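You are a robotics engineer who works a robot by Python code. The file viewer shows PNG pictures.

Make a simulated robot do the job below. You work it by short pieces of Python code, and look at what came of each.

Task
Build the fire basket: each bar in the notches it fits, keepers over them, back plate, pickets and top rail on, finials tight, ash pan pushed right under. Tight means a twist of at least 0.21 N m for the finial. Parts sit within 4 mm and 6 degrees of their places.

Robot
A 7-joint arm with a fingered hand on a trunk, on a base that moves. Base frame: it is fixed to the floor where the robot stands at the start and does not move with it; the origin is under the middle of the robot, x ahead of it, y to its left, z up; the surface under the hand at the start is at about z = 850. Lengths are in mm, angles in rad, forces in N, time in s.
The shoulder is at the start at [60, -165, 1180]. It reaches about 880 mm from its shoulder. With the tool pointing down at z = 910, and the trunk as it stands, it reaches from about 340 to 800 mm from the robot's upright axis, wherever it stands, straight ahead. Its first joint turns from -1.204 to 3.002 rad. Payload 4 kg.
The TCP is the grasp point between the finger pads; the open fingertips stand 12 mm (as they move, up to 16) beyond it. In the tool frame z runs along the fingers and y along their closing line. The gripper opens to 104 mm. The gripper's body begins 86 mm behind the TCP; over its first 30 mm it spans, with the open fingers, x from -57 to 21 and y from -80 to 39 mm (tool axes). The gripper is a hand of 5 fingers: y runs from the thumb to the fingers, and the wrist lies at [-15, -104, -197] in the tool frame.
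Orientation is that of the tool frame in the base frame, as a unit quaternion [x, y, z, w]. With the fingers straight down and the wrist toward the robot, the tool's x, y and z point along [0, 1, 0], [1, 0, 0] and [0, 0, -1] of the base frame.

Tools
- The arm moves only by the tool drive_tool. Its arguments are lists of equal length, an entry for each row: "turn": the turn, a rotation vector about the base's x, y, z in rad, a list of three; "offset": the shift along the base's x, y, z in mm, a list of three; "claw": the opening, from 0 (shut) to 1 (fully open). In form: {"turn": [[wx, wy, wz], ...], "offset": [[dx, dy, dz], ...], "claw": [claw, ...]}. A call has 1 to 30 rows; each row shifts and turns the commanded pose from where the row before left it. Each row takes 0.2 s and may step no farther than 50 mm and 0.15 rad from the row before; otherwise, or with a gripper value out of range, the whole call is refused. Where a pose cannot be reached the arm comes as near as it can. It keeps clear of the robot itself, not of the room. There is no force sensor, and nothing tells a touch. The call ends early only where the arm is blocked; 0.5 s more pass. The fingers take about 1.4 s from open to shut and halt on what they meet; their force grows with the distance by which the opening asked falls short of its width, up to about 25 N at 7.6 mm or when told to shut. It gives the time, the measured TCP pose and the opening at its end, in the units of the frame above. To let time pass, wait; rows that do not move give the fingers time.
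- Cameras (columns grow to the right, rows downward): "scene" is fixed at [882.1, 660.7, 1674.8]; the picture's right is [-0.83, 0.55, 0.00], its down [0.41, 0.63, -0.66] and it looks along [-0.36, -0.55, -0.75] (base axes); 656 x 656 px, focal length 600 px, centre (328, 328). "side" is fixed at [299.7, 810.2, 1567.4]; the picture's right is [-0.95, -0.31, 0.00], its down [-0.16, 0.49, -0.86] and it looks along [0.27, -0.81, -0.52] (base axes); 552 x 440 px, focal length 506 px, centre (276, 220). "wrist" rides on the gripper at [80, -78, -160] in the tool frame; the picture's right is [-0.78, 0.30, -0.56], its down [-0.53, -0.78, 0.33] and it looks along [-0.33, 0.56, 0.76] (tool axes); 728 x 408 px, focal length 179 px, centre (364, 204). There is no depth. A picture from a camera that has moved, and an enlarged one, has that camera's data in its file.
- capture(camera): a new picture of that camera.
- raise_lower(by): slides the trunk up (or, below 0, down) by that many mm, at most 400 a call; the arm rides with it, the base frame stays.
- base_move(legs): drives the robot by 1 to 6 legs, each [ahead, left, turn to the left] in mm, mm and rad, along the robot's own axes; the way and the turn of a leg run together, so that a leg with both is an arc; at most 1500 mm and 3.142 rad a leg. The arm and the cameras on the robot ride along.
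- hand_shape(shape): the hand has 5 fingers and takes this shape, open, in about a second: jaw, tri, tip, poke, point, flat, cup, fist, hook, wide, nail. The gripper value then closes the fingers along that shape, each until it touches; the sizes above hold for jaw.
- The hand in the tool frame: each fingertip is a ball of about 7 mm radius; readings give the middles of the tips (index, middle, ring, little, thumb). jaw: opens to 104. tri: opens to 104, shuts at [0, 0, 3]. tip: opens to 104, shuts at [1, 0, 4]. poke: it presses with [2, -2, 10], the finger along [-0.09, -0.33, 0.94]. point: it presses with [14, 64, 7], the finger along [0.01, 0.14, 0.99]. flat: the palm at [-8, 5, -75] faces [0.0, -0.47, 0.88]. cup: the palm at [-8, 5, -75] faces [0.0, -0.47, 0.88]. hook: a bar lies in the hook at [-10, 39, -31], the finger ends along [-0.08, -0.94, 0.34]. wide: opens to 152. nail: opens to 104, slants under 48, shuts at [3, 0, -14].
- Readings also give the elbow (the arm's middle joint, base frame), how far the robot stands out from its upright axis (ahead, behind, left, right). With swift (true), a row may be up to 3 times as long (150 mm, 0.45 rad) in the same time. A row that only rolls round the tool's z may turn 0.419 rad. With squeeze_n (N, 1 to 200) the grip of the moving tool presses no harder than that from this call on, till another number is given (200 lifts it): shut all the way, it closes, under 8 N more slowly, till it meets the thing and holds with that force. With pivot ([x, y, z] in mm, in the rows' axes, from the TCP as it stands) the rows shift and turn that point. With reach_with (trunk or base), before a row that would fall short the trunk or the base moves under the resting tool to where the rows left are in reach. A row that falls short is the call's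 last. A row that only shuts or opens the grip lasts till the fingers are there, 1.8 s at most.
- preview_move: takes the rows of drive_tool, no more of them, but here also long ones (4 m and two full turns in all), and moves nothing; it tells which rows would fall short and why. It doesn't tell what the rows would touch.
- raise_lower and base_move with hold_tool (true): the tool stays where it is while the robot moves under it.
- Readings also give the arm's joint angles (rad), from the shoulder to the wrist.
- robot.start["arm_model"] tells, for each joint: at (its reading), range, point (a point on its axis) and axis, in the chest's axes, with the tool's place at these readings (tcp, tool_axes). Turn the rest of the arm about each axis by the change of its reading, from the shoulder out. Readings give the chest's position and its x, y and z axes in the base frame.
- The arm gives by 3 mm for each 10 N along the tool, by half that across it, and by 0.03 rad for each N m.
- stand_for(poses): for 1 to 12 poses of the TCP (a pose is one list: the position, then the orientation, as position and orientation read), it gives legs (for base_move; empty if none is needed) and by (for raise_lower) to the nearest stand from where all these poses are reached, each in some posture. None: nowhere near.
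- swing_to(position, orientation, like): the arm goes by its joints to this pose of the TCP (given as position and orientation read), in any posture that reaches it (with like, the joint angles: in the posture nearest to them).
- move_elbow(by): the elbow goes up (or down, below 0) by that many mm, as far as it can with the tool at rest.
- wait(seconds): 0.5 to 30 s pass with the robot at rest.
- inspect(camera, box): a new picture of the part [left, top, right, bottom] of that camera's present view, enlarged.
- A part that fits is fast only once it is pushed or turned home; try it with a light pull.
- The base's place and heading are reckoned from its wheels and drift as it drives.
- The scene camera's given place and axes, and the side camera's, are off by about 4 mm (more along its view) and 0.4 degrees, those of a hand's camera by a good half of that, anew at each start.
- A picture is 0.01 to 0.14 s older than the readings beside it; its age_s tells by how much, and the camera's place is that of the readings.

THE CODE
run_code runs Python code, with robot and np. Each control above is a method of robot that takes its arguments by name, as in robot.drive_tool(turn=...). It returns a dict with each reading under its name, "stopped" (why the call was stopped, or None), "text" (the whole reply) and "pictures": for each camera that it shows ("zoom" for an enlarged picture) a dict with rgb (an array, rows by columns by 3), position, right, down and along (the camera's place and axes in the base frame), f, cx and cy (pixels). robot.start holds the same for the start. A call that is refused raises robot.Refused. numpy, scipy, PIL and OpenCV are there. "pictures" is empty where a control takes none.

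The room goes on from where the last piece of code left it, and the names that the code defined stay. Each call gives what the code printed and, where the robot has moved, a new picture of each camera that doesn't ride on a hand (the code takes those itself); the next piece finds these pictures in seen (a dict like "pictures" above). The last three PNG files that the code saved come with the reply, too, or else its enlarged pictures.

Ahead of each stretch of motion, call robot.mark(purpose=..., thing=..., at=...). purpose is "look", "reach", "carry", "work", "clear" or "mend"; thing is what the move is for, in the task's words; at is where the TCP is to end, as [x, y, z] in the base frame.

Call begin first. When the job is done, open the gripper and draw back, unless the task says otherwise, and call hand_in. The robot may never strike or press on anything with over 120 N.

Request:
begin()

```text
The code runs in /workdir/runs/start0.
clock: 0.0
position: [275.3, 148.4, 1184.6]
orientation: [0.707, 0.707, -0.001, 0.0]
finger_gap: 103.6
shape: jaw
fingertips: [[5.8, 58.3, 2.8], [-11.3, 59.9, 4.0], [-27.8, 59.2, -0.2], [-42.9, 57.7, -19.1], [-0.3, -58.3, 1.3]]
joint angles: [2.238, 0.002, -1.272, 2.049, 1.73, -1.826, 2.07]
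elbow: [325.5, -148.0, 1395.3]
trunk travel left (down, up): [-675.0, 235.0]
robot x, y, heading: [-0.4, -0.8, -0.001]
stands out: [407.0, 240.0, 240.0, 240.0]
chest position: [2.2, 0.2, 1180.4]
chest axes: [[1.0, 0.0, -0.0018], [0.0, 1.0, 0.0006], [0.0018, -0.0006, 1.0]]
at 0 s; pictures: scene, side
```

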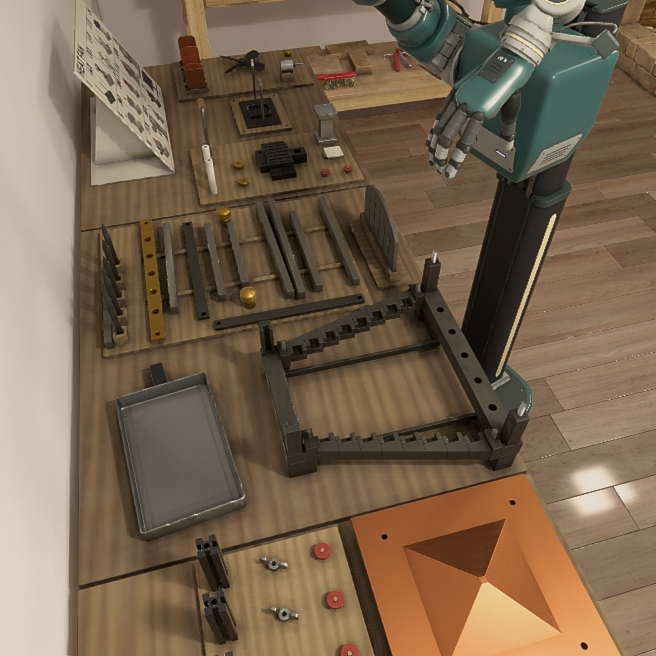

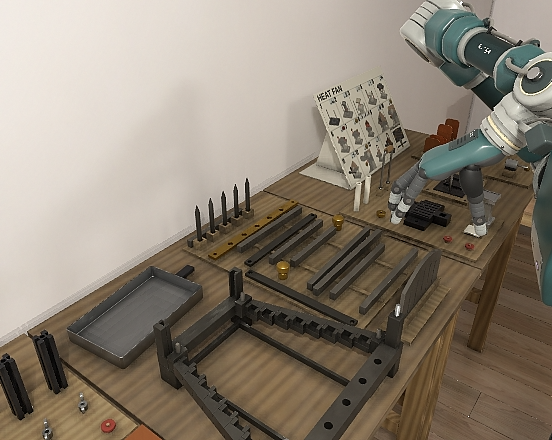

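```python
import numpy as np, json
from PIL import Image
print(robot.start.keys())
print(robot.start['text'])
print(robot.start['arm_model'])
for k,v in robot.start['pictures'].items():
    print(k,{a:(b if a!='rgb' else b.shape) for a,b in v.items()})
def save(p,name):
    Image.fromarray(np.asarray(p['rgb']).astype(np.uint8)).save(name)
r=robot.inspect(camera='scene',box=[240,230,550,500]); z1=r['pictures']['zoom']; save(z1,'a.png')
print({a:(b if a!='rgb' else b.shape) for a,b in z1.items()})
r=robot.inspect(camera='scene',box=[80,170,260,370]); z2=r['pictures']['zoom']; save(z2,'b.png')
r=robot.inspect(camera='scene',box=[230,160,430,350]); z3=r['pictures']['zoom']; save(z3,'c.png')
```

```text
dict_keys(['stopped', 'text', 'clock', 'position', 'orientation', 'finger_gap', 'shape', 'fingertips', 'joint angles', 'elbow', 'trunk travel left (down, up)', 'robot x, y, heading', 'stands out', 'chest position', 'chest axes', 'pictures', 'arm_model'])
clock: 0.0
position: [275.3, 148.4, 1184.6]
orientation: [0.707, 0.707, -0.001, 0.0]
finger_gap: 103.6
shape: jaw
fingertips: [[5.8, 58.3, 2.8], [-11.3, 59.9, 4.0], [-27.8, 59.2, -0.2], [-42.9, 57.7, -19.1], [-0.3, -58.3, 1.3]]
joint angles: [2.238, 0.002, -1.272, 2.049, 1.73, -1.826, 2.07]
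elbow: [325.5, -148.0, 1395.3]
trunk travel left (down, up): [-675.0, 235.0]
robot x, y, heading: [-0.4, -0.8, -0.001]
stands out: [407.0, 240.0, 240.0, 240.0]
chest position: [2.2, 0.2, 1180.4]
chest axes: [[1.0, 0.0, -0.0018], [0.0, 1.0, 0.0006], [0.0018, -0.0006, 1.0]]
{'at': [2.23734, 0.00244, -1.27235, 2.04884, 1.7298, -1.82527, 2.07031], 'range': [[-1.15192, 2.96706], [-0.40143, 2.56563], [-2.56563, 2.56563], [0.03491, 2.51327], [-2.86234, 2.86234], [-2.00713, 2.00713], [-3.00197, 3.00197]], 'point': [[57.9, -94.3, 0.1], [57.9, -164.3, 0.1], [137.9, -164.6, 63.3], [321.1, -145.9, 215.4], [280.0, -50.2, 220.4], [166.6, 134.7, 203.2], [199.8, 134.7, 159.3]], 'axis': [[0.0, -1.0, 0.0006], [0.6197, -0.0004, -0.7848], [0.7848, -0.0021, 0.6197], [-0.5929, -0.2937, 0.7498], [-0.5213, 0.8496, -0.0794], [0.6999, 0.479, 0.5298], [0.6037, -0.0004, -0.7972]], 'slides': [False, False, False, False, False, False, False], 'tcp': [271.5, 149.6, 6.2], 'tool_axes': [[0.0002, 1.0, -0.0003], [1.0, -0.0002, 0.0024], [0.0024, -0.0003, -1.0]]}
scene {'position': array([ 882.1,  660.7, 1674.8]), 'right': array([-0.8348,  0.5506,  0.    ]), 'down': array([ 0.4125,  0.6254, -0.6623]), 'along': array([-0.3647, -0.5529, -0.7492]), 'f': 599.5, 'cx': 328.0, 'cy': 328.0, 'age_s': 0.05, 'rgb': (656, 656, 3)}
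wrist {'position': array([ 199.7,  227.7, 1344.7]), 'right': array([ 0.2962, -0.7768,  0.5557]), 'down': array([-0.7772, -0.5342, -0.3326]), 'along': array([ 0.5552, -0.3334, -0.762 ]), 'f': 179.3, 'cx': 364.0, 'cy': 204.0, 'age_s': 0.036, 'rgb': (408, 728, 3)}
side {'position': array([ 299.7,  810.2, 1567.4]), 'right': array([-0.9495, -0.3138,  0.    ]), 'down': array([-0.1622,  0.4908, -0.856 ]), 'along': array([ 0.2687, -0.8128, -0.5169]), 'f': 506.4, 'cx': 276.0, 'cy': 220.0, 'age_s': 0.023, 'rgb': (440, 552, 3)}
{'position': array([ 882.1,  660.7, 1674.8]), 'right': array([-0.8348,  0.5506,  0.    ]), 'down': array([ 0.4125,  0.6254, -0.6623]), 'along': array([-0.3647, -0.5529, -0.7492]), 'f': 1268.5, 'cx': 186.2, 'cy': 249.7, 'age_s': 0.05, 'rgb': (656, 656, 3)}
at 0 s; pictures: a.png, b.png, c.png
```

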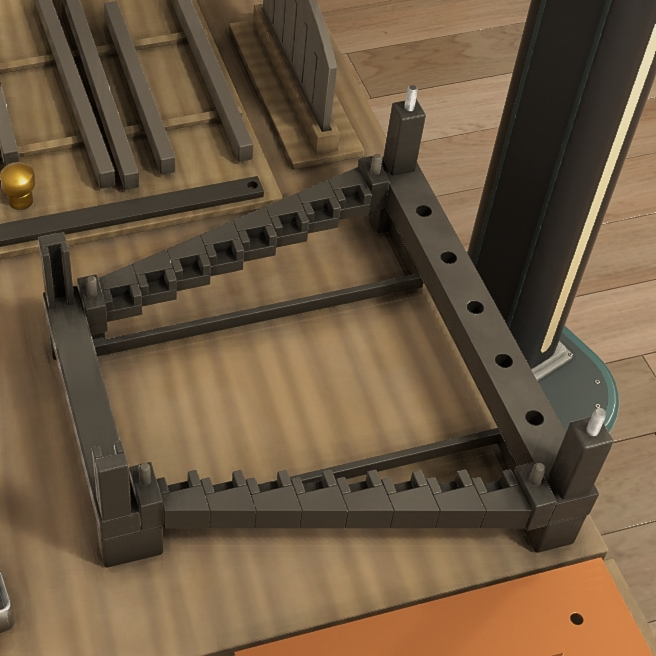

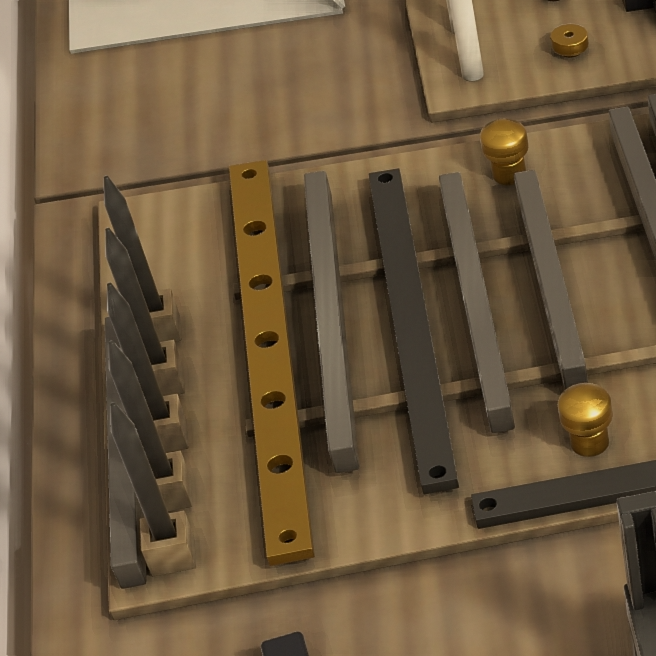

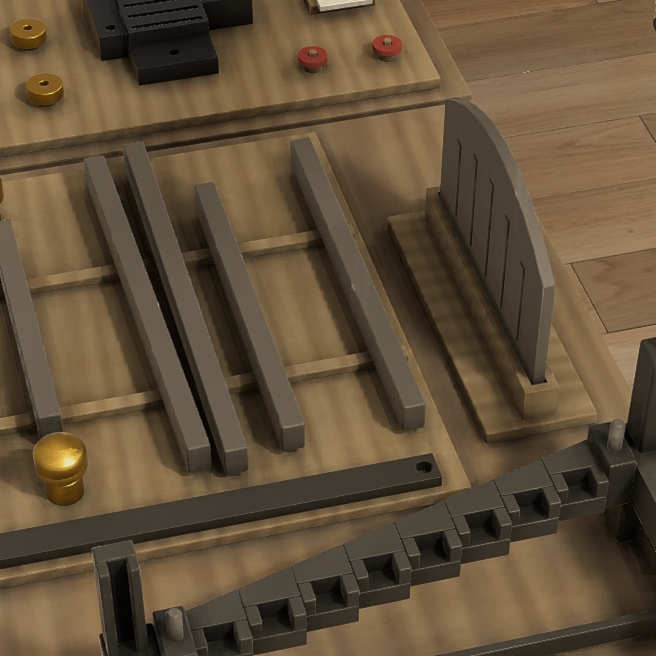

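```python
r=robot.inspect(camera='side',box=[140,250,420,440]); s1=r['pictures']['zoom']; save(s1,'a.png'); print(s1['rgb'].shape)
r=robot.inspect(camera='side',box=[175,160,455,360]); s2=r['pictures']['zoom']; save(s2,'b.png')
r=robot.capture(camera='wrist'); w=r['pictures']['wrist']; save(w,'c.png')
```

```text
(440, 552, 3)
at 0 s; pictures: a.png, b.png, c.png
```

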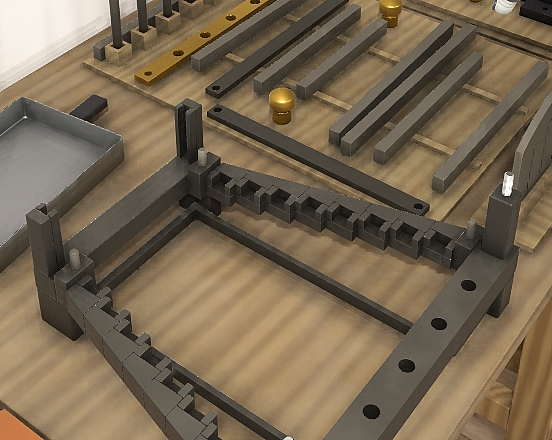

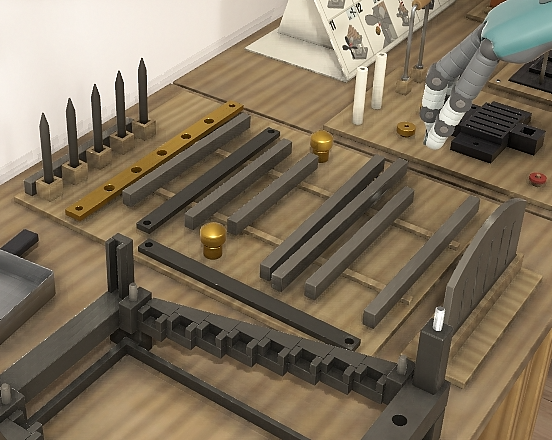

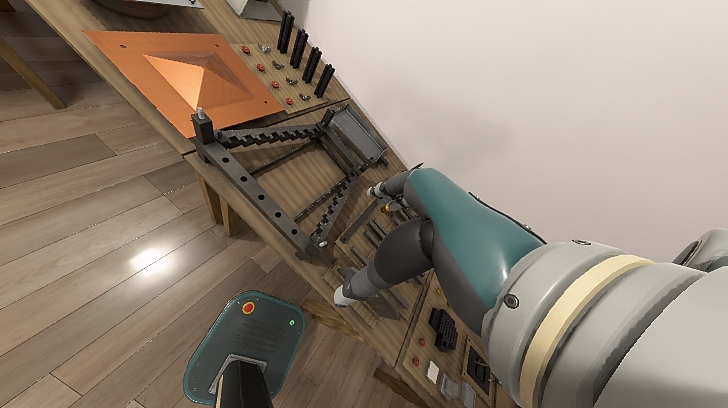

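```python
import cv2
from PIL import ImageDraw
def ray(p,u,v):
    d=np.array(p['along'])+np.array(p['right'])*(u-p['cx'])/p['f']+np.array(p['down'])*(v-p['cy'])/p['f']
    return np.array(p['position'],float),d/np.linalg.norm(d)
def atz(p,u,v,z):
    o,d=ray(p,u,v); return o+d*(z-o[2])/d[2]
def proj(p,X):
    X=np.asarray(X,float)-np.array(p['position']); a=X@np.array(p['along'])
    return np.stack([p['cx']+p['f']*(X@np.array(p['right']))/a,p['cy']+p['f']*(X@np.array(p['down']))/a],-1)
def tri(*obs):
    A=np.zeros((3,3));b=np.zeros(3);rs=[]
    for p,u,v in obs:
        o,d=ray(p,u,v);M=np.eye(3)-np.outer(d,d);A+=M;b+=M@o;rs.append((o,M))
    X=np.linalg.solve(A,b); return X,[round(float(np.linalg.norm(M@(X-o))),2) for o,M in rs]
def zoom(cam,box,name=None,gain=1.0,gamma=0.7):
    r=robot.inspect(camera=cam,box=[int(b) for b in box]); p=r['pictures']['zoom']
    if name: savez(p,name,gain,gamma)
    return p
def savez(p,name,gain=1.0,gamma=0.7):
    a=np.asarray(p['rgb']).astype(float)/255
    a=np.clip(a*gain,0,1)**gamma*255
    Image.fromarray(a.astype(np.uint8)).save(name)
np.set_printoptions(precision=1,suppress=True)
A1=zoom('scene',[245,305,355,415],'a.png')
A2=zoom('scene',[265,385,375,495],'b.png')
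A3=zoom('scene',[430,380,540,490],'c.png')
```

```text
at 0 s; pictures: a.png, b.png, c.png
```

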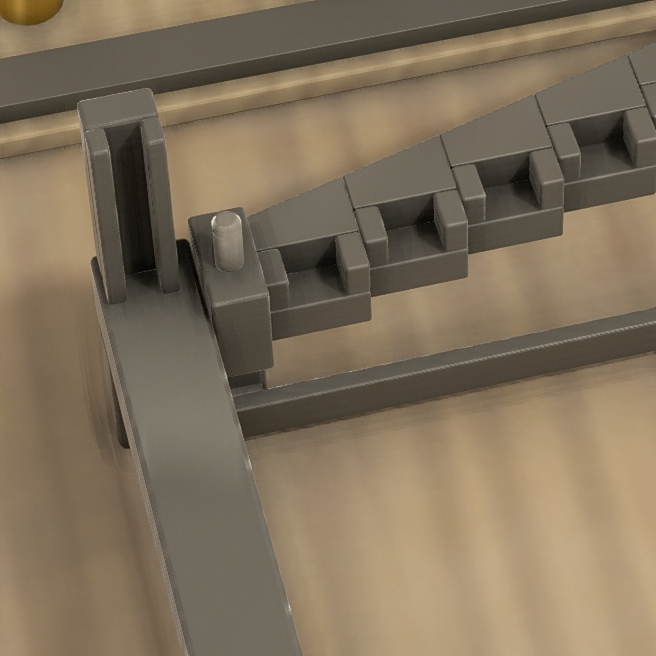

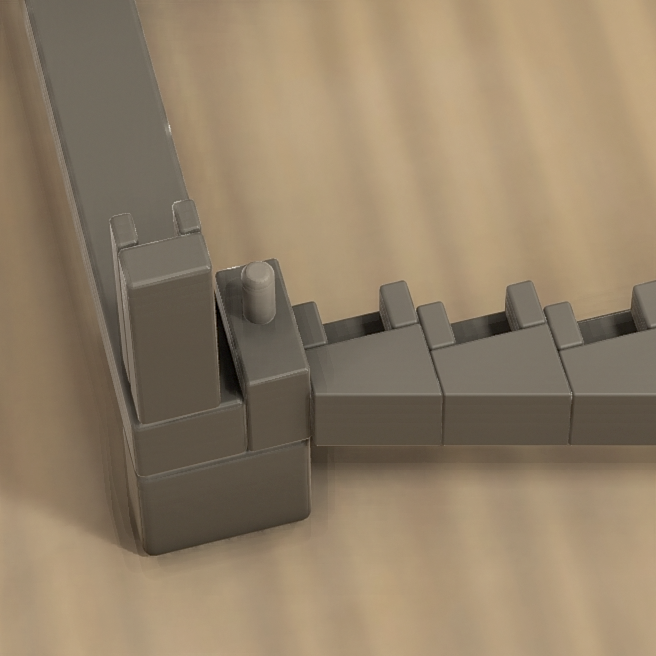

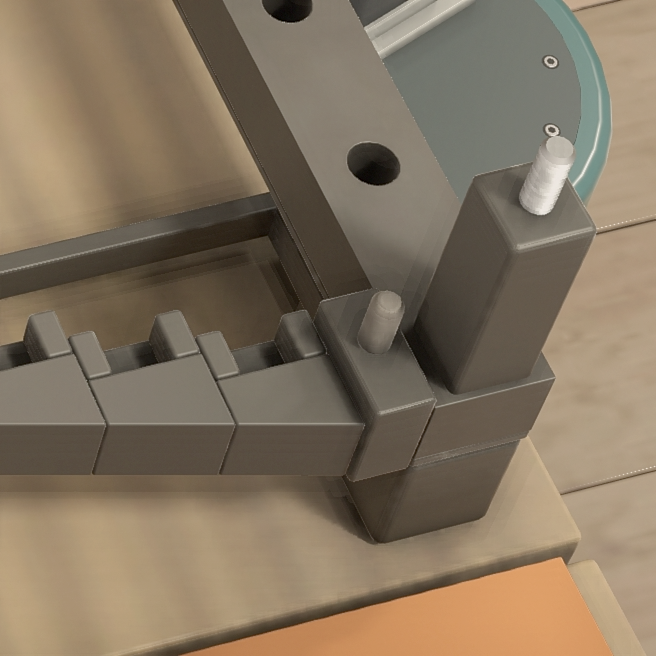

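```python
A4=zoom('scene',[350,240,460,350],'a.png')
A5=zoom('scene',[85,350,285,550],'b.png')
B5=zoom('side',[55,250,215,378],'c.png')
```

```text
at 0 s; pictures: a.png, b.png, c.png
```

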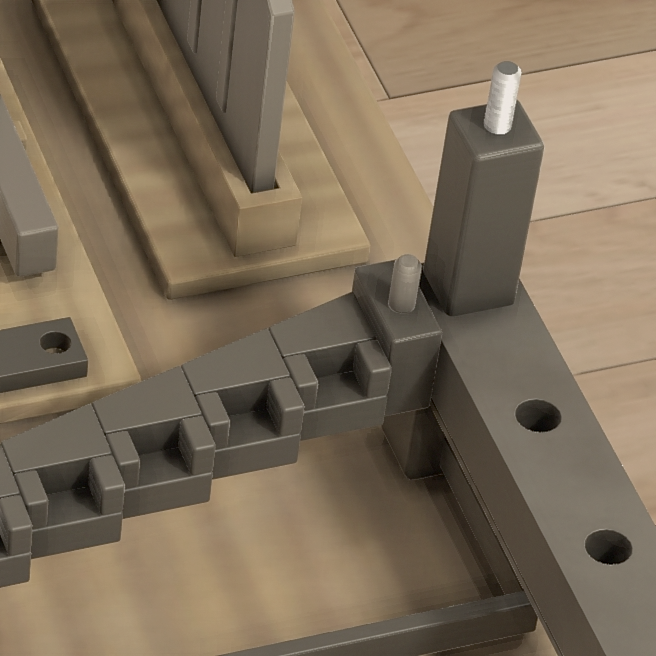

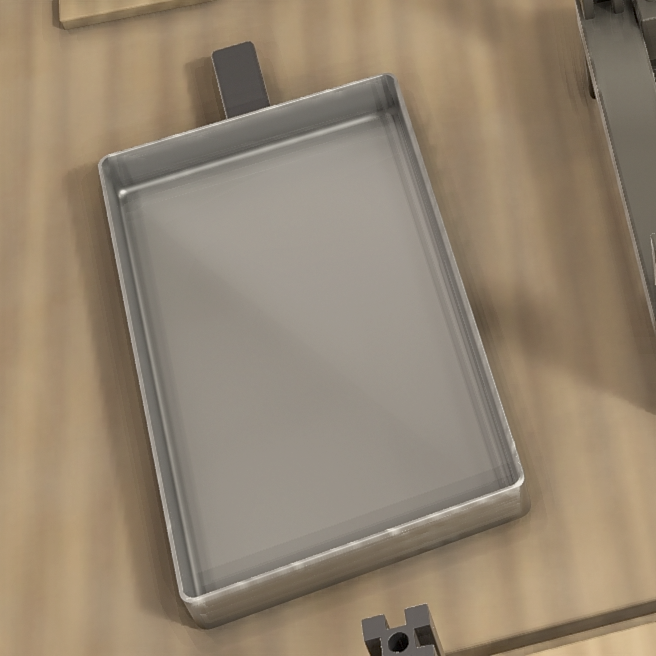

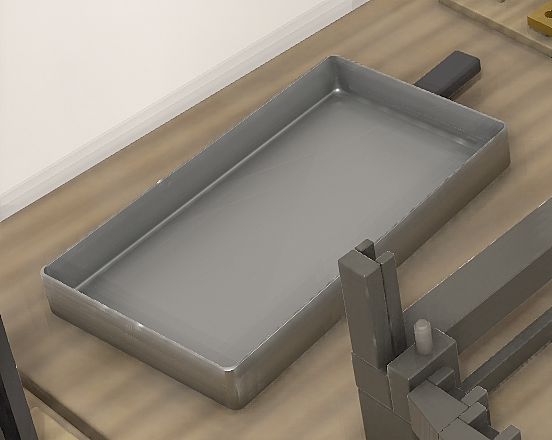

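```python
B1=zoom('side',[210,260,320,348],'a.png')
B2=zoom('side',[140,310,250,398],'b.png')
B4=zoom('side',[315,295,425,383],'c.png')
```

```text
at 0 s; pictures: a.png, b.png, c.png
```

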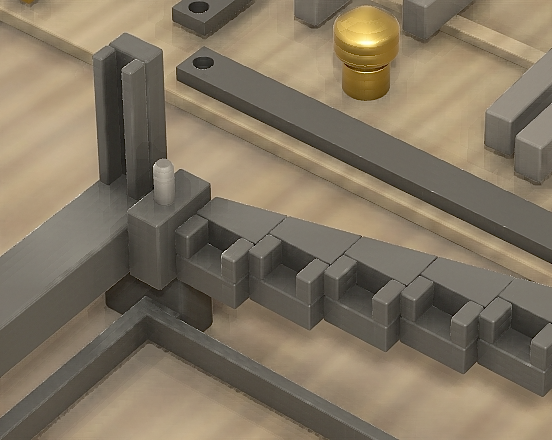

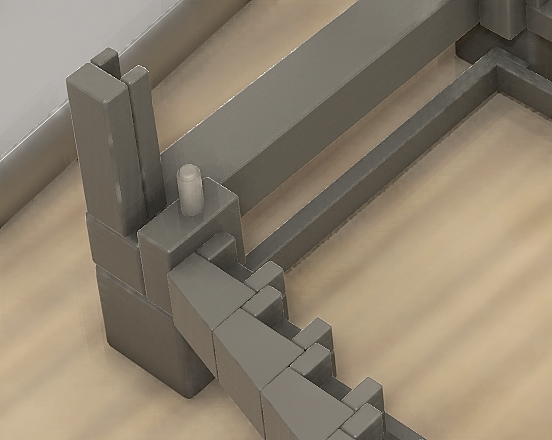

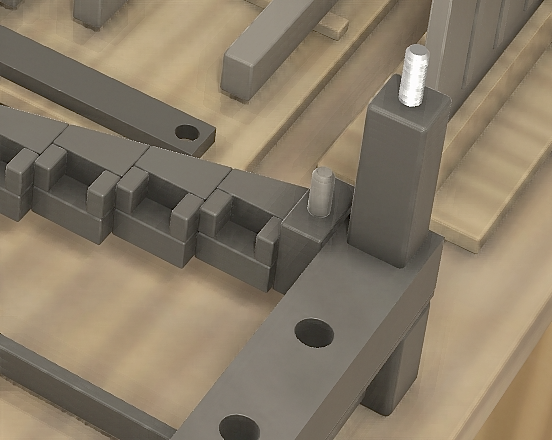

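```python
print('pin BR',tri((A1,227,221),(B1,163,165)))
print('pin BL',tri((A2,258,272),(B2,189,172)))
print('pin FR',tri((A4,407,262),(B4,323,173)))
print('stud FR',tri((A4,507,68),(B4,417,50)))
print('hole1',tri((A4,538,415),(B4,313,333)))
print('hole2',tri((A4,608,547),(B4,238,429)))
print('keeper2 hole front',tri((A4,55,342),(B4,187,132)))
print('pan c1',tri((A5,101,160),(B5,332,55)))
print('pan c2',tri((A5,392,74),(B5,506,122)))
print('pan c3',tri((A5,523,485),(B5,233,371)))
print('pan c4',tri((A5,186,601),(B5,41,270)))
print('handle',tri((A5,212,50),(B5,457,50)),tri((A5,253,41),(B5,480,59)))
print('leg',tri((A2,147,555),(B2,106,343)),tri((A2,310,518),(B2,190,398)))
print('table corner', atz(A3,580,540,850), atz(A3,525,440,850))
C1=zoom('scene',[90,210,200,320],'a.png')
C2=zoom('scene',[90,265,200,375],'b.png')
D1=zoom('side',[180,170,300,266],'c.png')
```

```text
pin BR (array([601.4, 104.5, 940.8]), [0.03, 0.03])
pin BL (array([655.5, 266.5, 941.4]), [0.24, 0.24])
pin FR (array([335.2, 118.9, 938.3]), [0.59, 0.59])
stud FR (array([ 310.1,  121.1, 1003.3]), [0.43, 0.43])
hole1 (array([328. , 174.1, 917.1]), [0.88, 0.88])
hole2 (array([345. , 224. , 917.6]), [0.64, 0.64])
keeper2 hole front (array([395.2,  29.9, 862.9]), [0.42, 0.42])
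pan c1 (array([862.3,  13.9, 881.4]), [0.51, 0.51])
pan c2 (array([721. ,  45.1, 883.4]), [1.07, 1.07])
pan c3 (array([770. , 275.3, 878.9]), [1.03, 1.03])
pan c4 (array([911.1, 246.9, 883.9]), [0.57, 0.57])
handle (array([790.4, -24.8, 875.7]), [0.07, 0.07]) (array([770.4, -18.3, 876.8]), [0.58, 0.58])
leg (array([695.2, 273. , 851.3]), [0.73, 0.73]) (array([655. , 286.2, 850.9]), [0.09, 0.09])
table corner [387.1 459.5 850. ] [378.  431.2 850. ]
at 0 s; pictures: a.png, b.png, c.png
```

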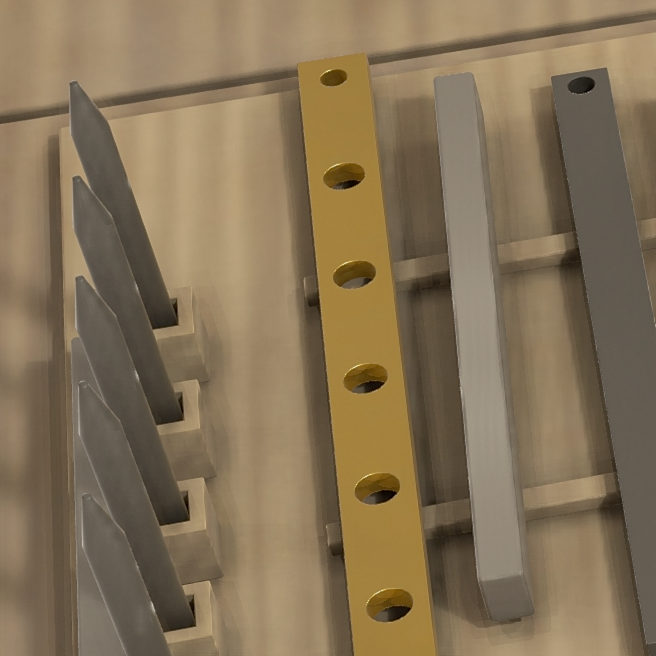

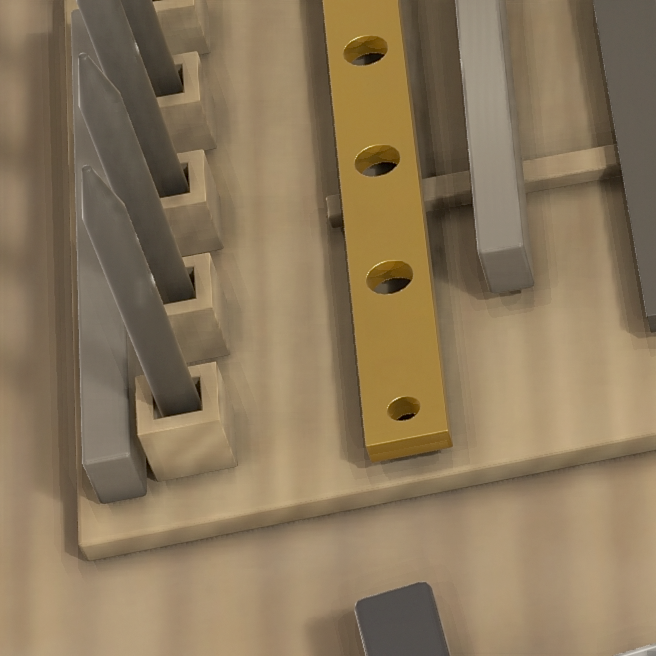

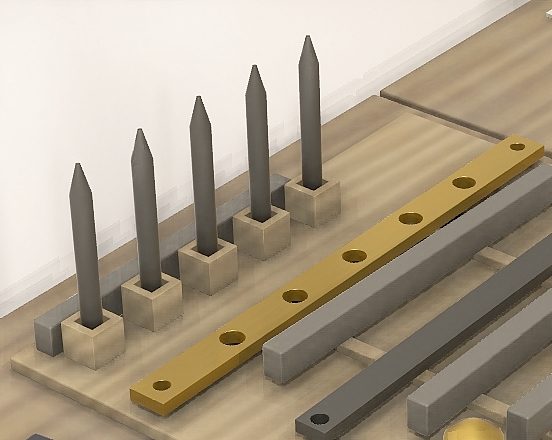

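```python
C3=zoom('scene',[155,200,285,330],'a.png')
C4=zoom('scene',[245,185,375,315],'b.png')
C5=zoom('scene',[335,175,445,305],'c.png')
```

```text
at 0 s; pictures: a.png, b.png, c.png
```

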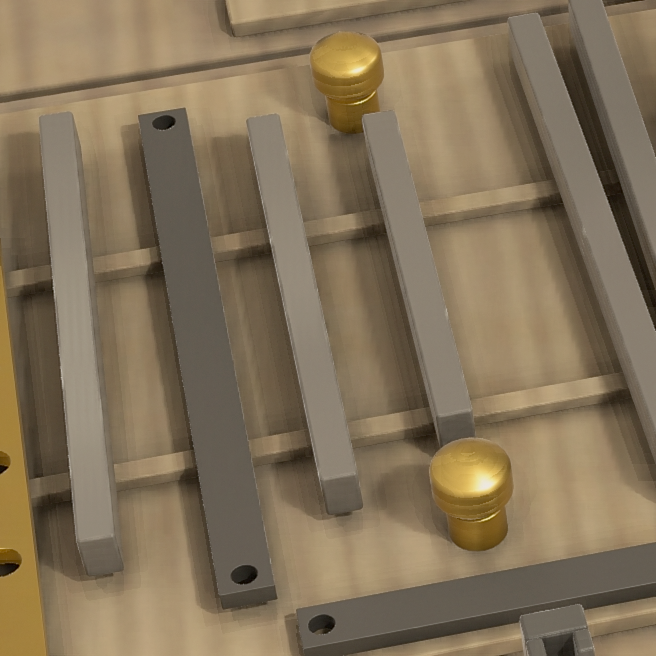

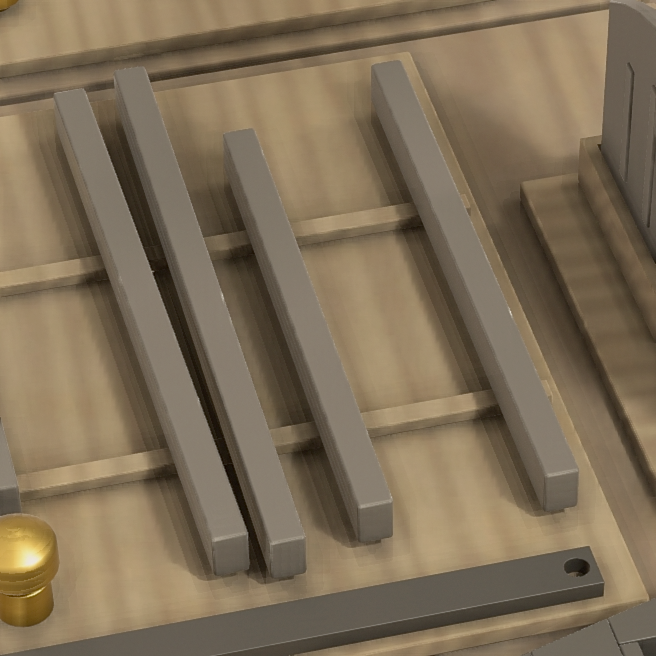

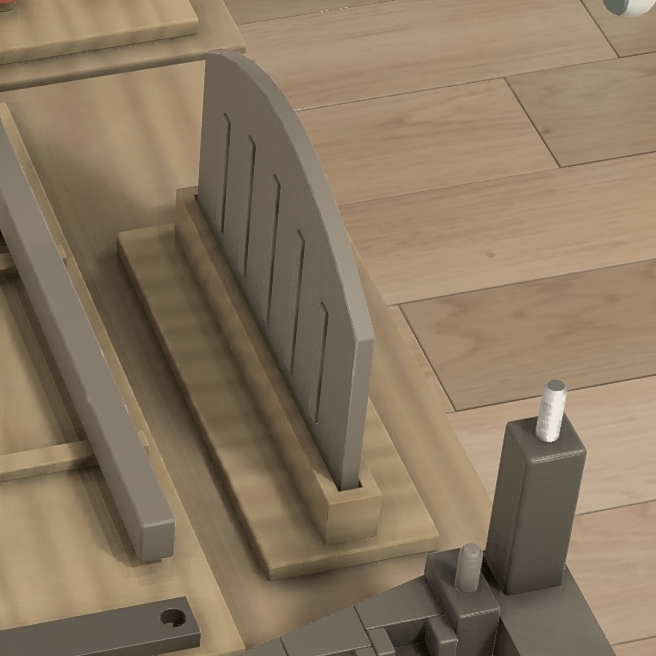

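```python
D2=zoom('side',[230,200,350,296],'a.png')
D3=zoom('side',[300,220,425,320],'b.png')
D4=zoom('side',[350,240,475,345],'c.png')
```

```text
at 0 s; pictures: a.png, b.png, c.png
```

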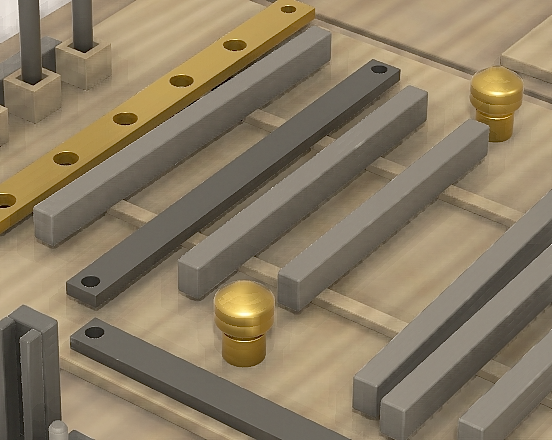

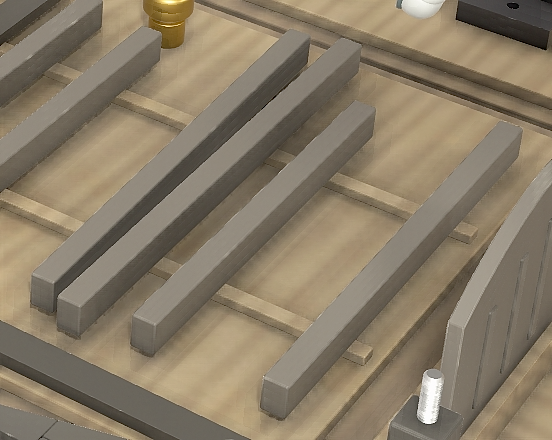

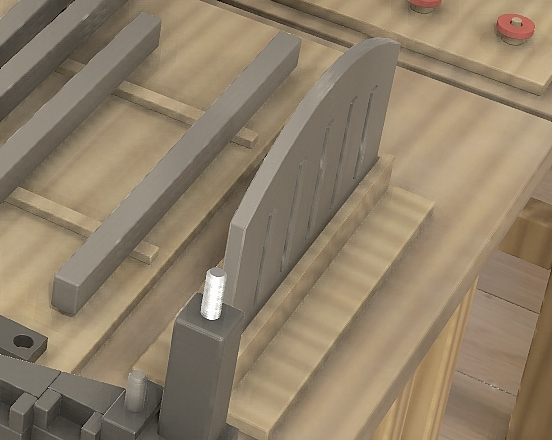

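```python
obs={
'b1':(C3,D2,[(77,541),(116,535),(39,116),(72,112)],[(34,208),(51,218),(313,26),(331,33)]),
'b2':(C3,D2,[(321,480),(358,474),(247,118),(279,114)],[(178,261),(196,271),(410,85),(428,93)]),
'b3':(C3,D2,[(435,416),(471,410),(362,115),(394,111)],[(278,272),(297,282),(471,120),(489,127)]),
'b4':(C4,D3,[(213,538),(246,533),(54,93),(84,89)],[(31,274),(52,285),(290,29),(310,36)]),
'b5':(C4,D3,[(270,542),(304,537),(115,71),(145,67)],[(57,298),(78,309),(342,37),(362,44)]),
'b6':(C4,D3,[(357,506),(391,501),(223,133),(253,129)],[(132,314),(154,325),(356,100),(376,108)]),
'b7':(C4,D3,[(544,475),(577,470),(371,65),(401,61)],[(263,377),(287,389),(501,120),(522,127)]),
}
for k,(P,Q,a,b) in obs.items():
    X=np.array([tri((P,*u),(Q,*v))[0] for u,v in zip(a,b)])
    n=X[:2].mean(0);f=X[2:].mean(0);d=n-f
    print(k,n,f,'len',round(np.linalg.norm(d),1),'ang',round(np.degrees(np.arctan2(-d[0],d[1])),2),'w',np.linalg.norm(X[0]-X[1]).round(1),np.linalg.norm(X[2]-X[3]).round(1),'c',(n+f)/2)
print('b0 near',tri((C2,83,462),(D1,34,320)),tri((C2,128,455),(D1,51,328)),'bottom',tri((C2,145,495),(D1,54,357)))
print('b0 far',tri((C1,72,338),(D1,287,175)))
print('b7 bottom',tri((C4,576,503),(D3,285,419)))
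print('k1',tri((C3,244,574),(D2,89,282)),tri((C3,163,122),(D2,379,69)))
print('k2',tri((C3,321,624),(D2,94,332)),tri((C4,576,567),(D4,23,341)))
print('rail',tri((C2,403,408),(D1,161,385)),tri((C1,333,77),(D1,517,147)))
for a,b in zip([(389,605),(377,488),(365,378),(354,274),(343,176)],[(232,337),(295,296),(354,256),(411,218),(464,182)]): print('railhole',tri((C1,*a),(D1,*b)))
for a,b in zip([(86,495),(83,383),(80,278),(77,178),(73,83)],[(78,164),(140,129),(198,97),(254,66),(308,36)]): print('picket',tri((C1,*a),(D1,*b)))
print('holder1 corners',tri((C2,136,432),(D1,61,324)),tri((C2,219,420),(D1,94,340)),tri((C2,216,364),(D1,123,319)), tri((C2,236,466),(D1,97,368)))
print('fin',tri((C3,471,475),(D2,244,305)),tri((C3,347,62),(D2,496,87)))
print('plate',tri((C5,357,342),(D4,231,223)),tri((C5,375,339),(D4,244,229)),tri((C5,207,54),(D4,386,38)),tri((C5,358,487),(D4,238,345)))
print('tray corner',tri((C2,80,545),(D1,10,364)))
```

```text
b1 [ 701.7 -122.1  882.2] [ 616.5 -357.9  881. ] len 250.7 ang -19.87 w 14.2 13.5 c [ 659.1 -240.   881.6]
b2 [ 614.4 -101.8  881.6] [ 544.9 -310.1  880.3] len 219.6 ang -18.44 w 13.8 13.2 c [ 579.7 -205.9  881. ]
b3 [ 563.3 -109.2  881.2] [ 503.8 -286.6  879.2] len 187.1 ang -18.53 w 13.7 13.5 c [ 533.6 -197.9  880.2]
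b4 [504.2 -39.3 881.3] [ 421.7 -310.4  880. ] len 283.4 ang -16.93 w 12.5 13.0 c [ 462.9 -174.8  880.6]
b5 [487.4 -26.  880.8] [ 391.7 -310.2  880. ] len 299.9 ang -18.62 w 12.8 13.1 c [ 439.5 -168.1  880.4]
b6 [449.9 -24.9 880.8] [ 374.6 -248.   879.1] len 235.4 ang -18.64 w 12.9 12.8 c [ 412.3 -136.4  879.9]
b7 [381.5  -0.8 879.6] [ 296.3 -253.3  879.3] len 266.5 ang -18.64 w 12.9 13.2 c [ 338.9 -127.   879.4]
b0 near (array([ 837.4, -115.2,  877.1]), [0.55, 0.55]) (array([ 825.4, -111.2,  876.8]), [0.76, 0.76]) bottom (array([ 825.4, -111.3,  858. ]), [0.6, 0.6])
b0 far (array([ 772.1, -318.8,  867.2]), [1.7, 1.7])
b7 bottom (array([374.7,   1.1, 861.1]), [0.87, 0.87])
k1 (array([662.1, -86.4, 871.3]), [0.2, 0.2]) (array([ 577. , -343.4,  869. ]), [0.16, 0.16])
k2 (array([647.8, -55.1, 865. ]), [0.08, 0.08]) (array([395.3,  29.9, 862.9]), [0.43, 0.43])
rail (array([750.5, -87.9, 871.9]), [0.27, 0.27]) (array([ 648.8, -395.2,  869.4]), [0.12, 0.12])
railhole (array([ 732.9, -141.1,  871.6]), [0.59, 0.59])
railhole (array([ 716.2, -191.4,  870.7]), [0.33, 0.33])
railhole (array([ 699.7, -241.4,  870.5]), [0.33, 0.33])
railhole (array([ 682.9, -292.3,  869.9]), [0.49, 0.49])
railhole (array([ 666.5, -342.5,  869.6]), [0.55, 0.55])
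picket (array([ 805.7, -122. ,  975.8]), [0.6, 0.6])
picket (array([ 791. , -166. ,  975.9]), [0.78, 0.78])
picket (array([ 776.4, -209.7,  975.7]), [0.64, 0.64])
picket (array([ 761.7, -254.1,  975.4]), [0.64, 0.64])
picket (array([ 747.2, -299.7,  974.7]), [0.77, 0.77])
holder1 corners (array([ 820.8, -115.4,  878.7]), [0.18, 0.18]) (array([ 798.5, -108.7,  876.9]), [0.22, 0.22]) (array([ 791.2, -129.2,  878.5]), [0.62, 0.62]) (array([ 798.5, -107.9,  858.2]), [1.25, 1.25])
fin (array([574.9, -72.5, 886.1]), [0.28, 0.28]) (array([ 501.9, -317. ,  885.6]), [0.35, 0.35])
plate (array([308.8,  18.9, 949.2]), [0.17, 0.17]) (array([302.7,  21.7, 949.6]), [0.29, 0.29]) (array([ 249.8, -156.6,  949.1]), [0.24, 0.24]) (array([297.5,  15.2, 872. ]), [2.71, 2.71])
tray corner (array([ 848.3, -105.3,  854. ]), [0.9, 0.9])
at 0 s; pictures: none, as the robot has not moved
```

```python
E1=zoom('scene',[0,150,220,370],'a.png')
E2=zoom('side',[130,140,330,300],'b.png')
E3=zoom('side',[0,250,200,410],'c.png')
```

```text
at 0 s; pictures: a.png, b.png, c.png
```

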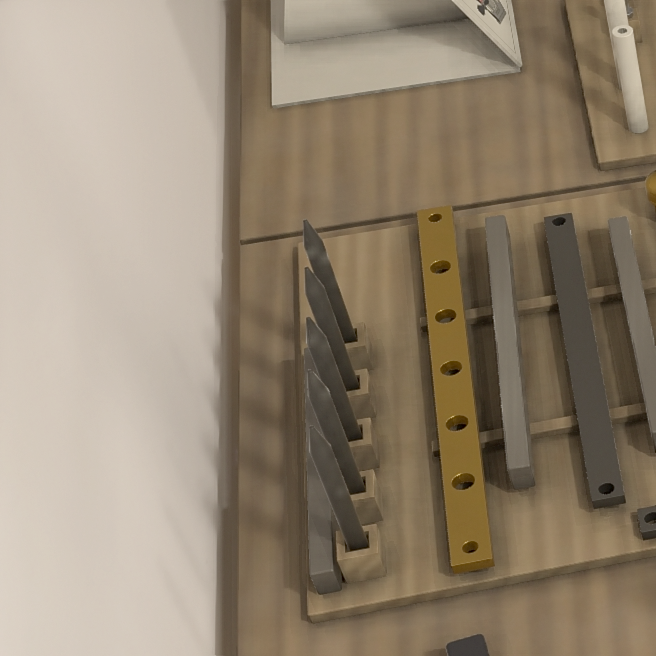

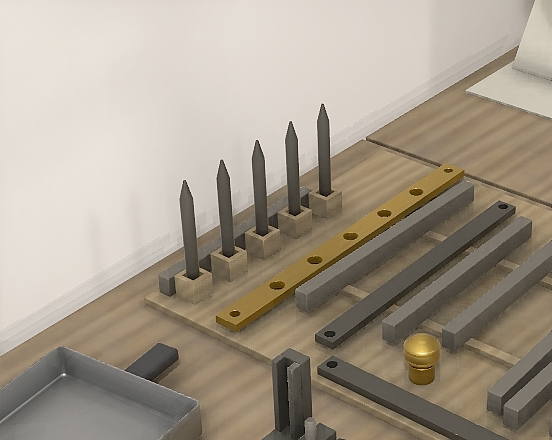

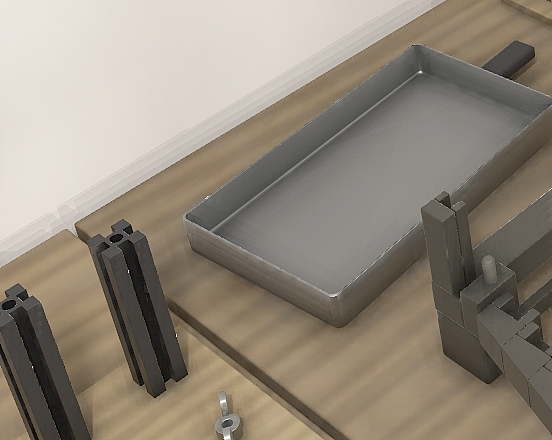

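```python
TH=np.radians(-18.55)
EU=np.array([np.cos(TH),np.sin(TH),0]);EV=np.array([-np.sin(TH),np.cos(TH),0]);EZ=np.array([0,0,1.])
RT=np.stack([EU,EV,EZ],1)
def uv(X): return np.asarray(X)@RT
def xy(U): return np.asarray(U,float)@RT.T
def T(*o): 
    X,e=tri(*o); return uv(X)
print('back corner',T((E1,241,241),(E2,362,139)))
print('tray far corner',uv(atz(E1,297,244,856)))
print('table front edge',uv(atz(A3,580,540,850)),uv(atz(C5,246,52,850)),uv(atz(C5,480,490,850)))
for n,o in dict(BR=((A1,227,221),(B1,163,165)),BL=((A2,258,272),(B2,189,172)),FR=((A4,407,262),(B4,323,173)),SR=((A4,507,68),(B4,417,50)),h1=((A4,538,415),(B4,313,333)),h2=((A4,608,547),(B4,238,429))).items(): print(n,T(*o))
print('FL',uv(atz(A3,387,299,939)),'SL',uv(atz(A3,559,147,1004)))
for k,(P,Q,a,b) in obs.items():
    X=np.array([T((P,*u),(Q,*v)) for u,v in zip(a,b)]); print(k,X[:2].mean(0),X[2:].mean(0),X.mean(0))
print('b0',T((C2,83,462),(D1,34,320)),T((C2,128,455),(D1,51,328)),uv(atz(C1,72,338,877)),uv(atz(D1,287,175,877)))
for a,b in zip([(86,495),(83,383),(80,278),(77,178),(73,83)],[(78,164),(140,129),(198,97),(254,66),(308,36)]): print('picket',T((C1,*a),(D1,*b)))
print('holder1 corners',T((C2,136,432),(D1,61,324)),T((C2,219,420),(D1,94,340)),T((C2,216,364),(D1,123,319)))
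print('tray corner',T((C2,80,545),(D1,10,364)))
print('pan',T((A5,101,160),(B5,332,55)),T((A5,392,74),(B5,506,122)),T((A5,523,485),(B5,233,371)),T((A5,186,601),(B5,41,270)))
W1=zoom('wrist',[170,80,420,280],'a.png')
W2=zoom('wrist',[280,90,440,250],'b.png')
W3=zoom('scene',[390,0,600,210],'c.png')
```

```text
back corner [ 880.  -202.   849.1]
tray far corner [ 839.5 -180.7  856. ]
table front edge [220.8 558.8 850. ] [ 222.6 -198.7  850. ] [222.6 105.1 850. ]
BR [536.9 290.4 940.8]
BL [536.7 461.2 941.4]
FR [279.9 219.4 938.3]
SR [ 255.5  213.5 1003.3]
h1 [255.6 269.4 917.1]
h2 [255.9 322.1 917.6]
FL [279.3 526.8 939. ] SL [ 255.3  533.8 1004. ]
b1 [704.1 107.4 882.2] [ 698.3 -143.2  881. ] [701.2 -17.9 881.6]
b2 [614.8  99.  881.6] [ 615.3 -120.6  880.3] [615.1 -10.8 881. ]
b3 [568.8  75.7 881.2] [ 568.8 -111.4  879.2] [568.8 -17.9 880.2]
b4 [490.5 123.2 881.3] [ 498.5 -160.1  880. ] [494.5 -18.5 880.6]
b5 [470.3 130.5 880.8] [ 470.  -169.5  880. ] [470.2 -19.5 880.4]
b6 [434.4 119.5 880.8] [ 434.1 -115.9  879.1] [434.2   1.8 879.9]
b7 [361.9 120.6 879.6] [ 361.5 -145.9  879.3] [361.7 -12.6 879.4]
b0 [830.6 157.2 877.1] [817.9 157.2 876.8] [830.7 -42.4 877. ] [823.4 -46.6 877. ]
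picket [802.6 140.7 975.8]
picket [802.7  94.2 975.9]
picket [802.8  48.2 975.7]
picket [803.    1.4 975.4]
picket [803.7 -46.4 974.7]
holder1 corners [814.9 151.8 878.7] [791.6 151.  876.9] [791.2 129.2 878.5]
tray corner [837.7 170.1 854. ]
pan [813.1 287.5 881.4] [669.2 272.1 883.4] [642.5 506.  878.9] [785.2 523.9 883.9]
at 0 s; pictures: a.png, b.png, c.png
```

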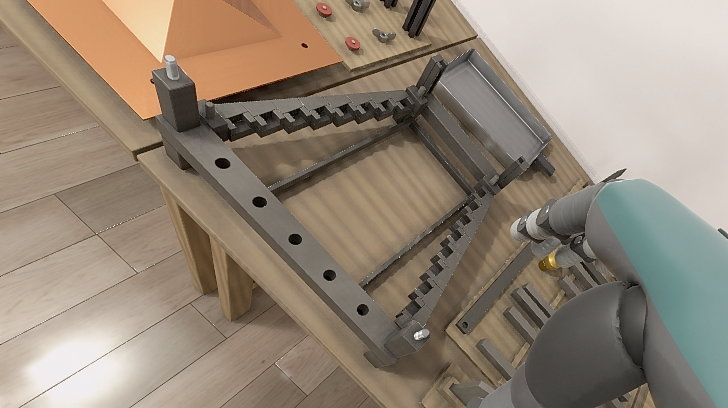

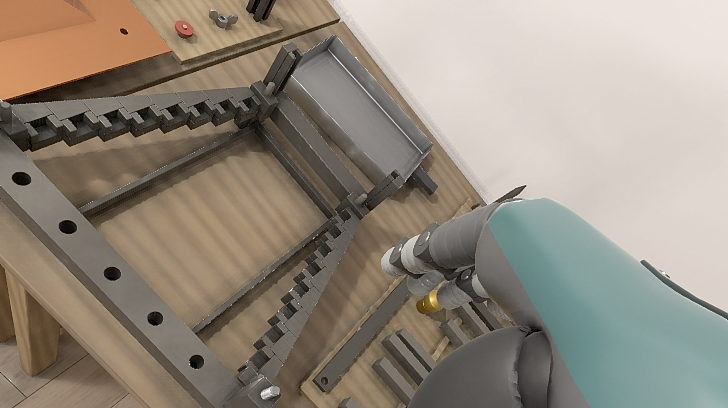

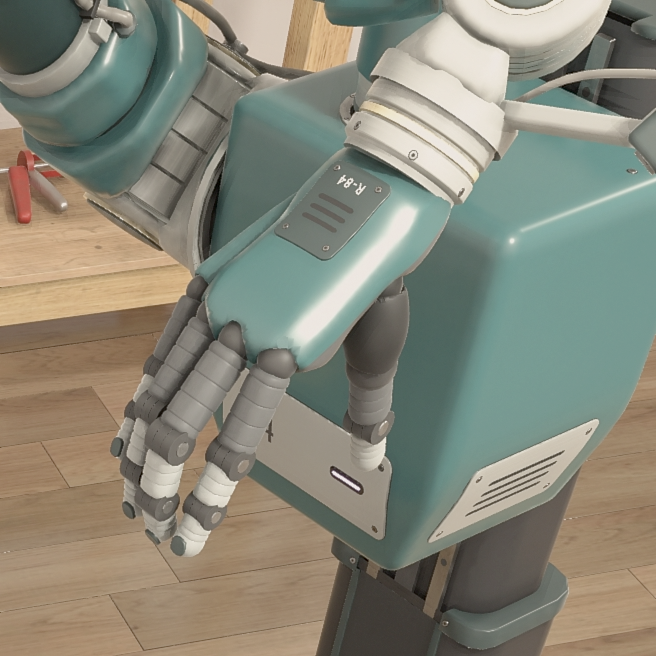

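```python
def up(p,box,s,name,gain=1.0,gamma=0.6,step=10,marks=None,lines=None):
    a=np.asarray(p['rgb']).astype(float)/255
    a=(np.clip(a*gain,0,1)**gamma*255).astype(np.uint8)
    l,t,r,b=box
    im=Image.fromarray(a).crop((l,t,r,b)).resize((int((r-l)*s),int((b-t)*s)),Image.BICUBIC)
    d=ImageDraw.Draw(im)
    if step:
        for x in range((l//step+1)*step,r,step):
            d.line([((x-l)*s,0),((x-l)*s,6)],fill=(255,255,0))
            if x%(2*step)==0:d.text(((x-l)*s-8,7),str(x),fill=(255,255,0))
        for y in range((t//step+1)*step,b,step):
            d.line([(0,(y-t)*s),(6,(y-t)*s)],fill=(255,255,0))
            if y%(2*step)==0:d.text((8,(y-t)*s-5),str(y),fill=(255,255,0))
    if lines is not None:
        for L in lines:
            q=(proj(p,np.array(L[:2]))-[l,t])*s
            d.line([tuple(q[0]),tuple(q[1])],fill=L[2] if len(L)>2 else (0,255,0))
    if marks is not None:
        for m in marks:
            q=(proj(p,m)-[l,t])*s; d.line([(q[0]-4,q[1]),(q[0]+4,q[1])],fill=(255,0,0)); d.line([(q[0],q[1]-4),(q[0],q[1]+4)],fill=(255,0,0))
    im.save(name)
N1=zoom('scene',[270,315,330,375],'a.png',1.6,0.7)
N2=zoom('side',[228,285,293,337],'b.png',1.6,0.7)
N3=zoom('scene',[370,275,430,335],'c.png',1.6,0.7)
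N4=zoom('side',[335,320,400,372])
print({a:(b if a!='rgb' else b.shape) for a,b in N1.items()})
```

```text
{'position': array([ 882.1,  660.7, 1674.8]), 'right': array([-0.8,  0.6,  0. ]), 'down': array([ 0.4,  0.6, -0.7]), 'along': array([-0.4, -0.6, -0.7]), 'f': 6554.1, 'cx': 634.1, 'cy': 142.1, 'age_s': 0.05, 'rgb': (656, 656, 3)}
at 0 s; pictures: a.png, b.png, c.png
```

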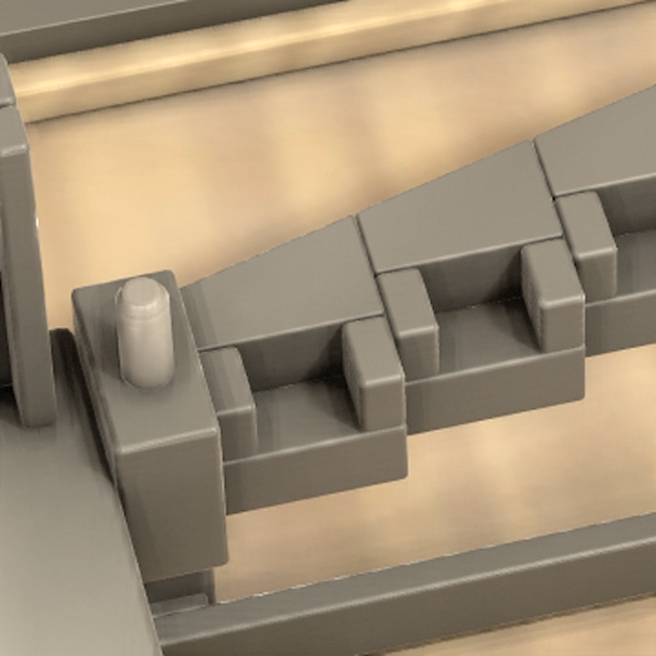

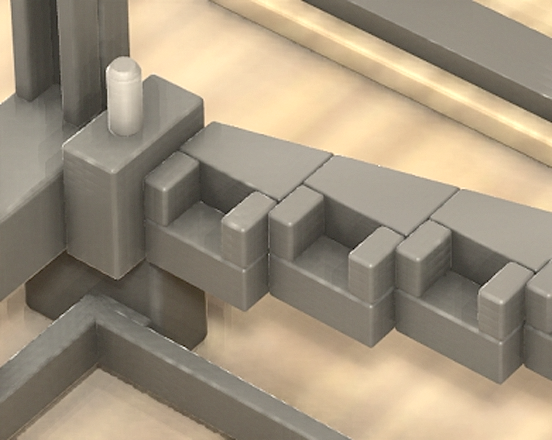

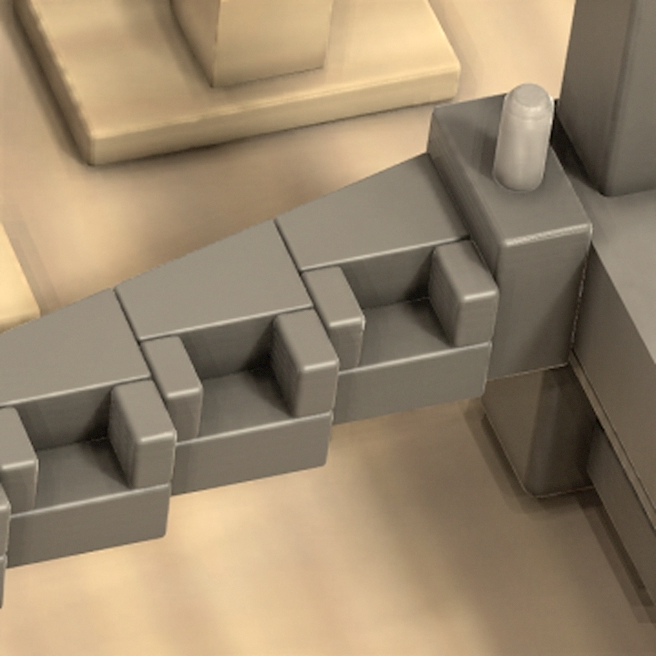

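```python
for n,a,b in [('rearwall inner-open top',(254,405),(166,193)),('rearwall inner-end top',(238,347),(199,161)),('frontwall inner-open top',(361,383),(222,220)),('frontwall outer-open top',(403,376),(246,232)),('frontwall inner end',(343,324),(257,190)),('frontwall outer end',(384,317),(276,199)),
 ('floor rear open',(257,457),(168,229)),('floor front open',(365,433),(223,256)),('bottom front',(407,478),(247,311)),('n7 front outer top',(584,295),(372,266)),('n7 bottom',(584,398),(373,347)),('n7 rear inner',(436,325),(291,226)),('n7 front inner',(540,302),(350,254)),
 ('block top a',(115,448),(63,146)),('block top b',(218,431),(114,173)),('block top c',(173,270),(204,98)),('block top d',(73,290),(153,74)),('pin top',(142,293),(123,65)),('pinbase',(147,372),(125,128)),('block bottom',(228,565),(118,279))]:
    print(n,T((N1,*a),(N2,*b)))
zt=919.3
for n,a in [('n1 rear inner',(364,316)),('n1 front inner',(461,295)),('n1 front outer',(498,289)),('n1 end',(342,267)),('n1 end2',(432,247)),('n2 rear inner',(201,389)),('n2 front inner',(300,369)),('n2 fo',(338,361))]:
    print(n,uv(atz(N3,*a,zt-2.5)))
savez(N4,'a.png',1.6)
N5=zoom('scene',[440,400,520,480],'b.png',1.6,0.7)
N6=zoom('scene',[275,410,355,490],'c.png',1.6,0.7)
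```

```text
rearwall inner-open top [522.1 293.7 914.1]
rearwall inner-end top [522.  282.2 915.2]
frontwall inner-open top [505.7 293.7 914.4]
frontwall outer-open top [499.2 293.3 913.8]
frontwall inner end [505.6 281.3 914.4]
frontwall outer end [499.4 282.2 915.4]
floor rear open [522.2 293.8 902.6]
floor front open [505.6 294.2 903.6]
bottom front [499.3 293.7 890. ]
n7 front outer top [469.  285.6 914.5]
n7 bottom [469.2 285.4 889.8]
n7 rear inner [492.1 285.5 914.2]
n7 front inner [475.8 284.9 914. ]
block top a [544.8 303.1 922.6]
block top b [529.4 303.4 922.4]
block top c [529.3 271.3 922.9]
block top d [544.6 271.3 922.6]
pin top [537.  290.3 941.5]
pinbase [537.2 290.1 922.9]
block bottom [529.5 303.6 890.7]
n1 rear inner [312.4 238.7 916.8]
n1 front inner [295.8 238.2 916.8]
n1 front outer [289.6 238.5 916.8]
n1 end [312.2 227.4 916.8]
n1 end2 [296.6 226.9 916.8]
n2 rear inner [342.8 247.2 916.8]
n2 front inner [326.2 247.1 916.8]
n2 fo [319.8 247.  916.8]
at 0 s; pictures: a.png, b.png, c.png
```

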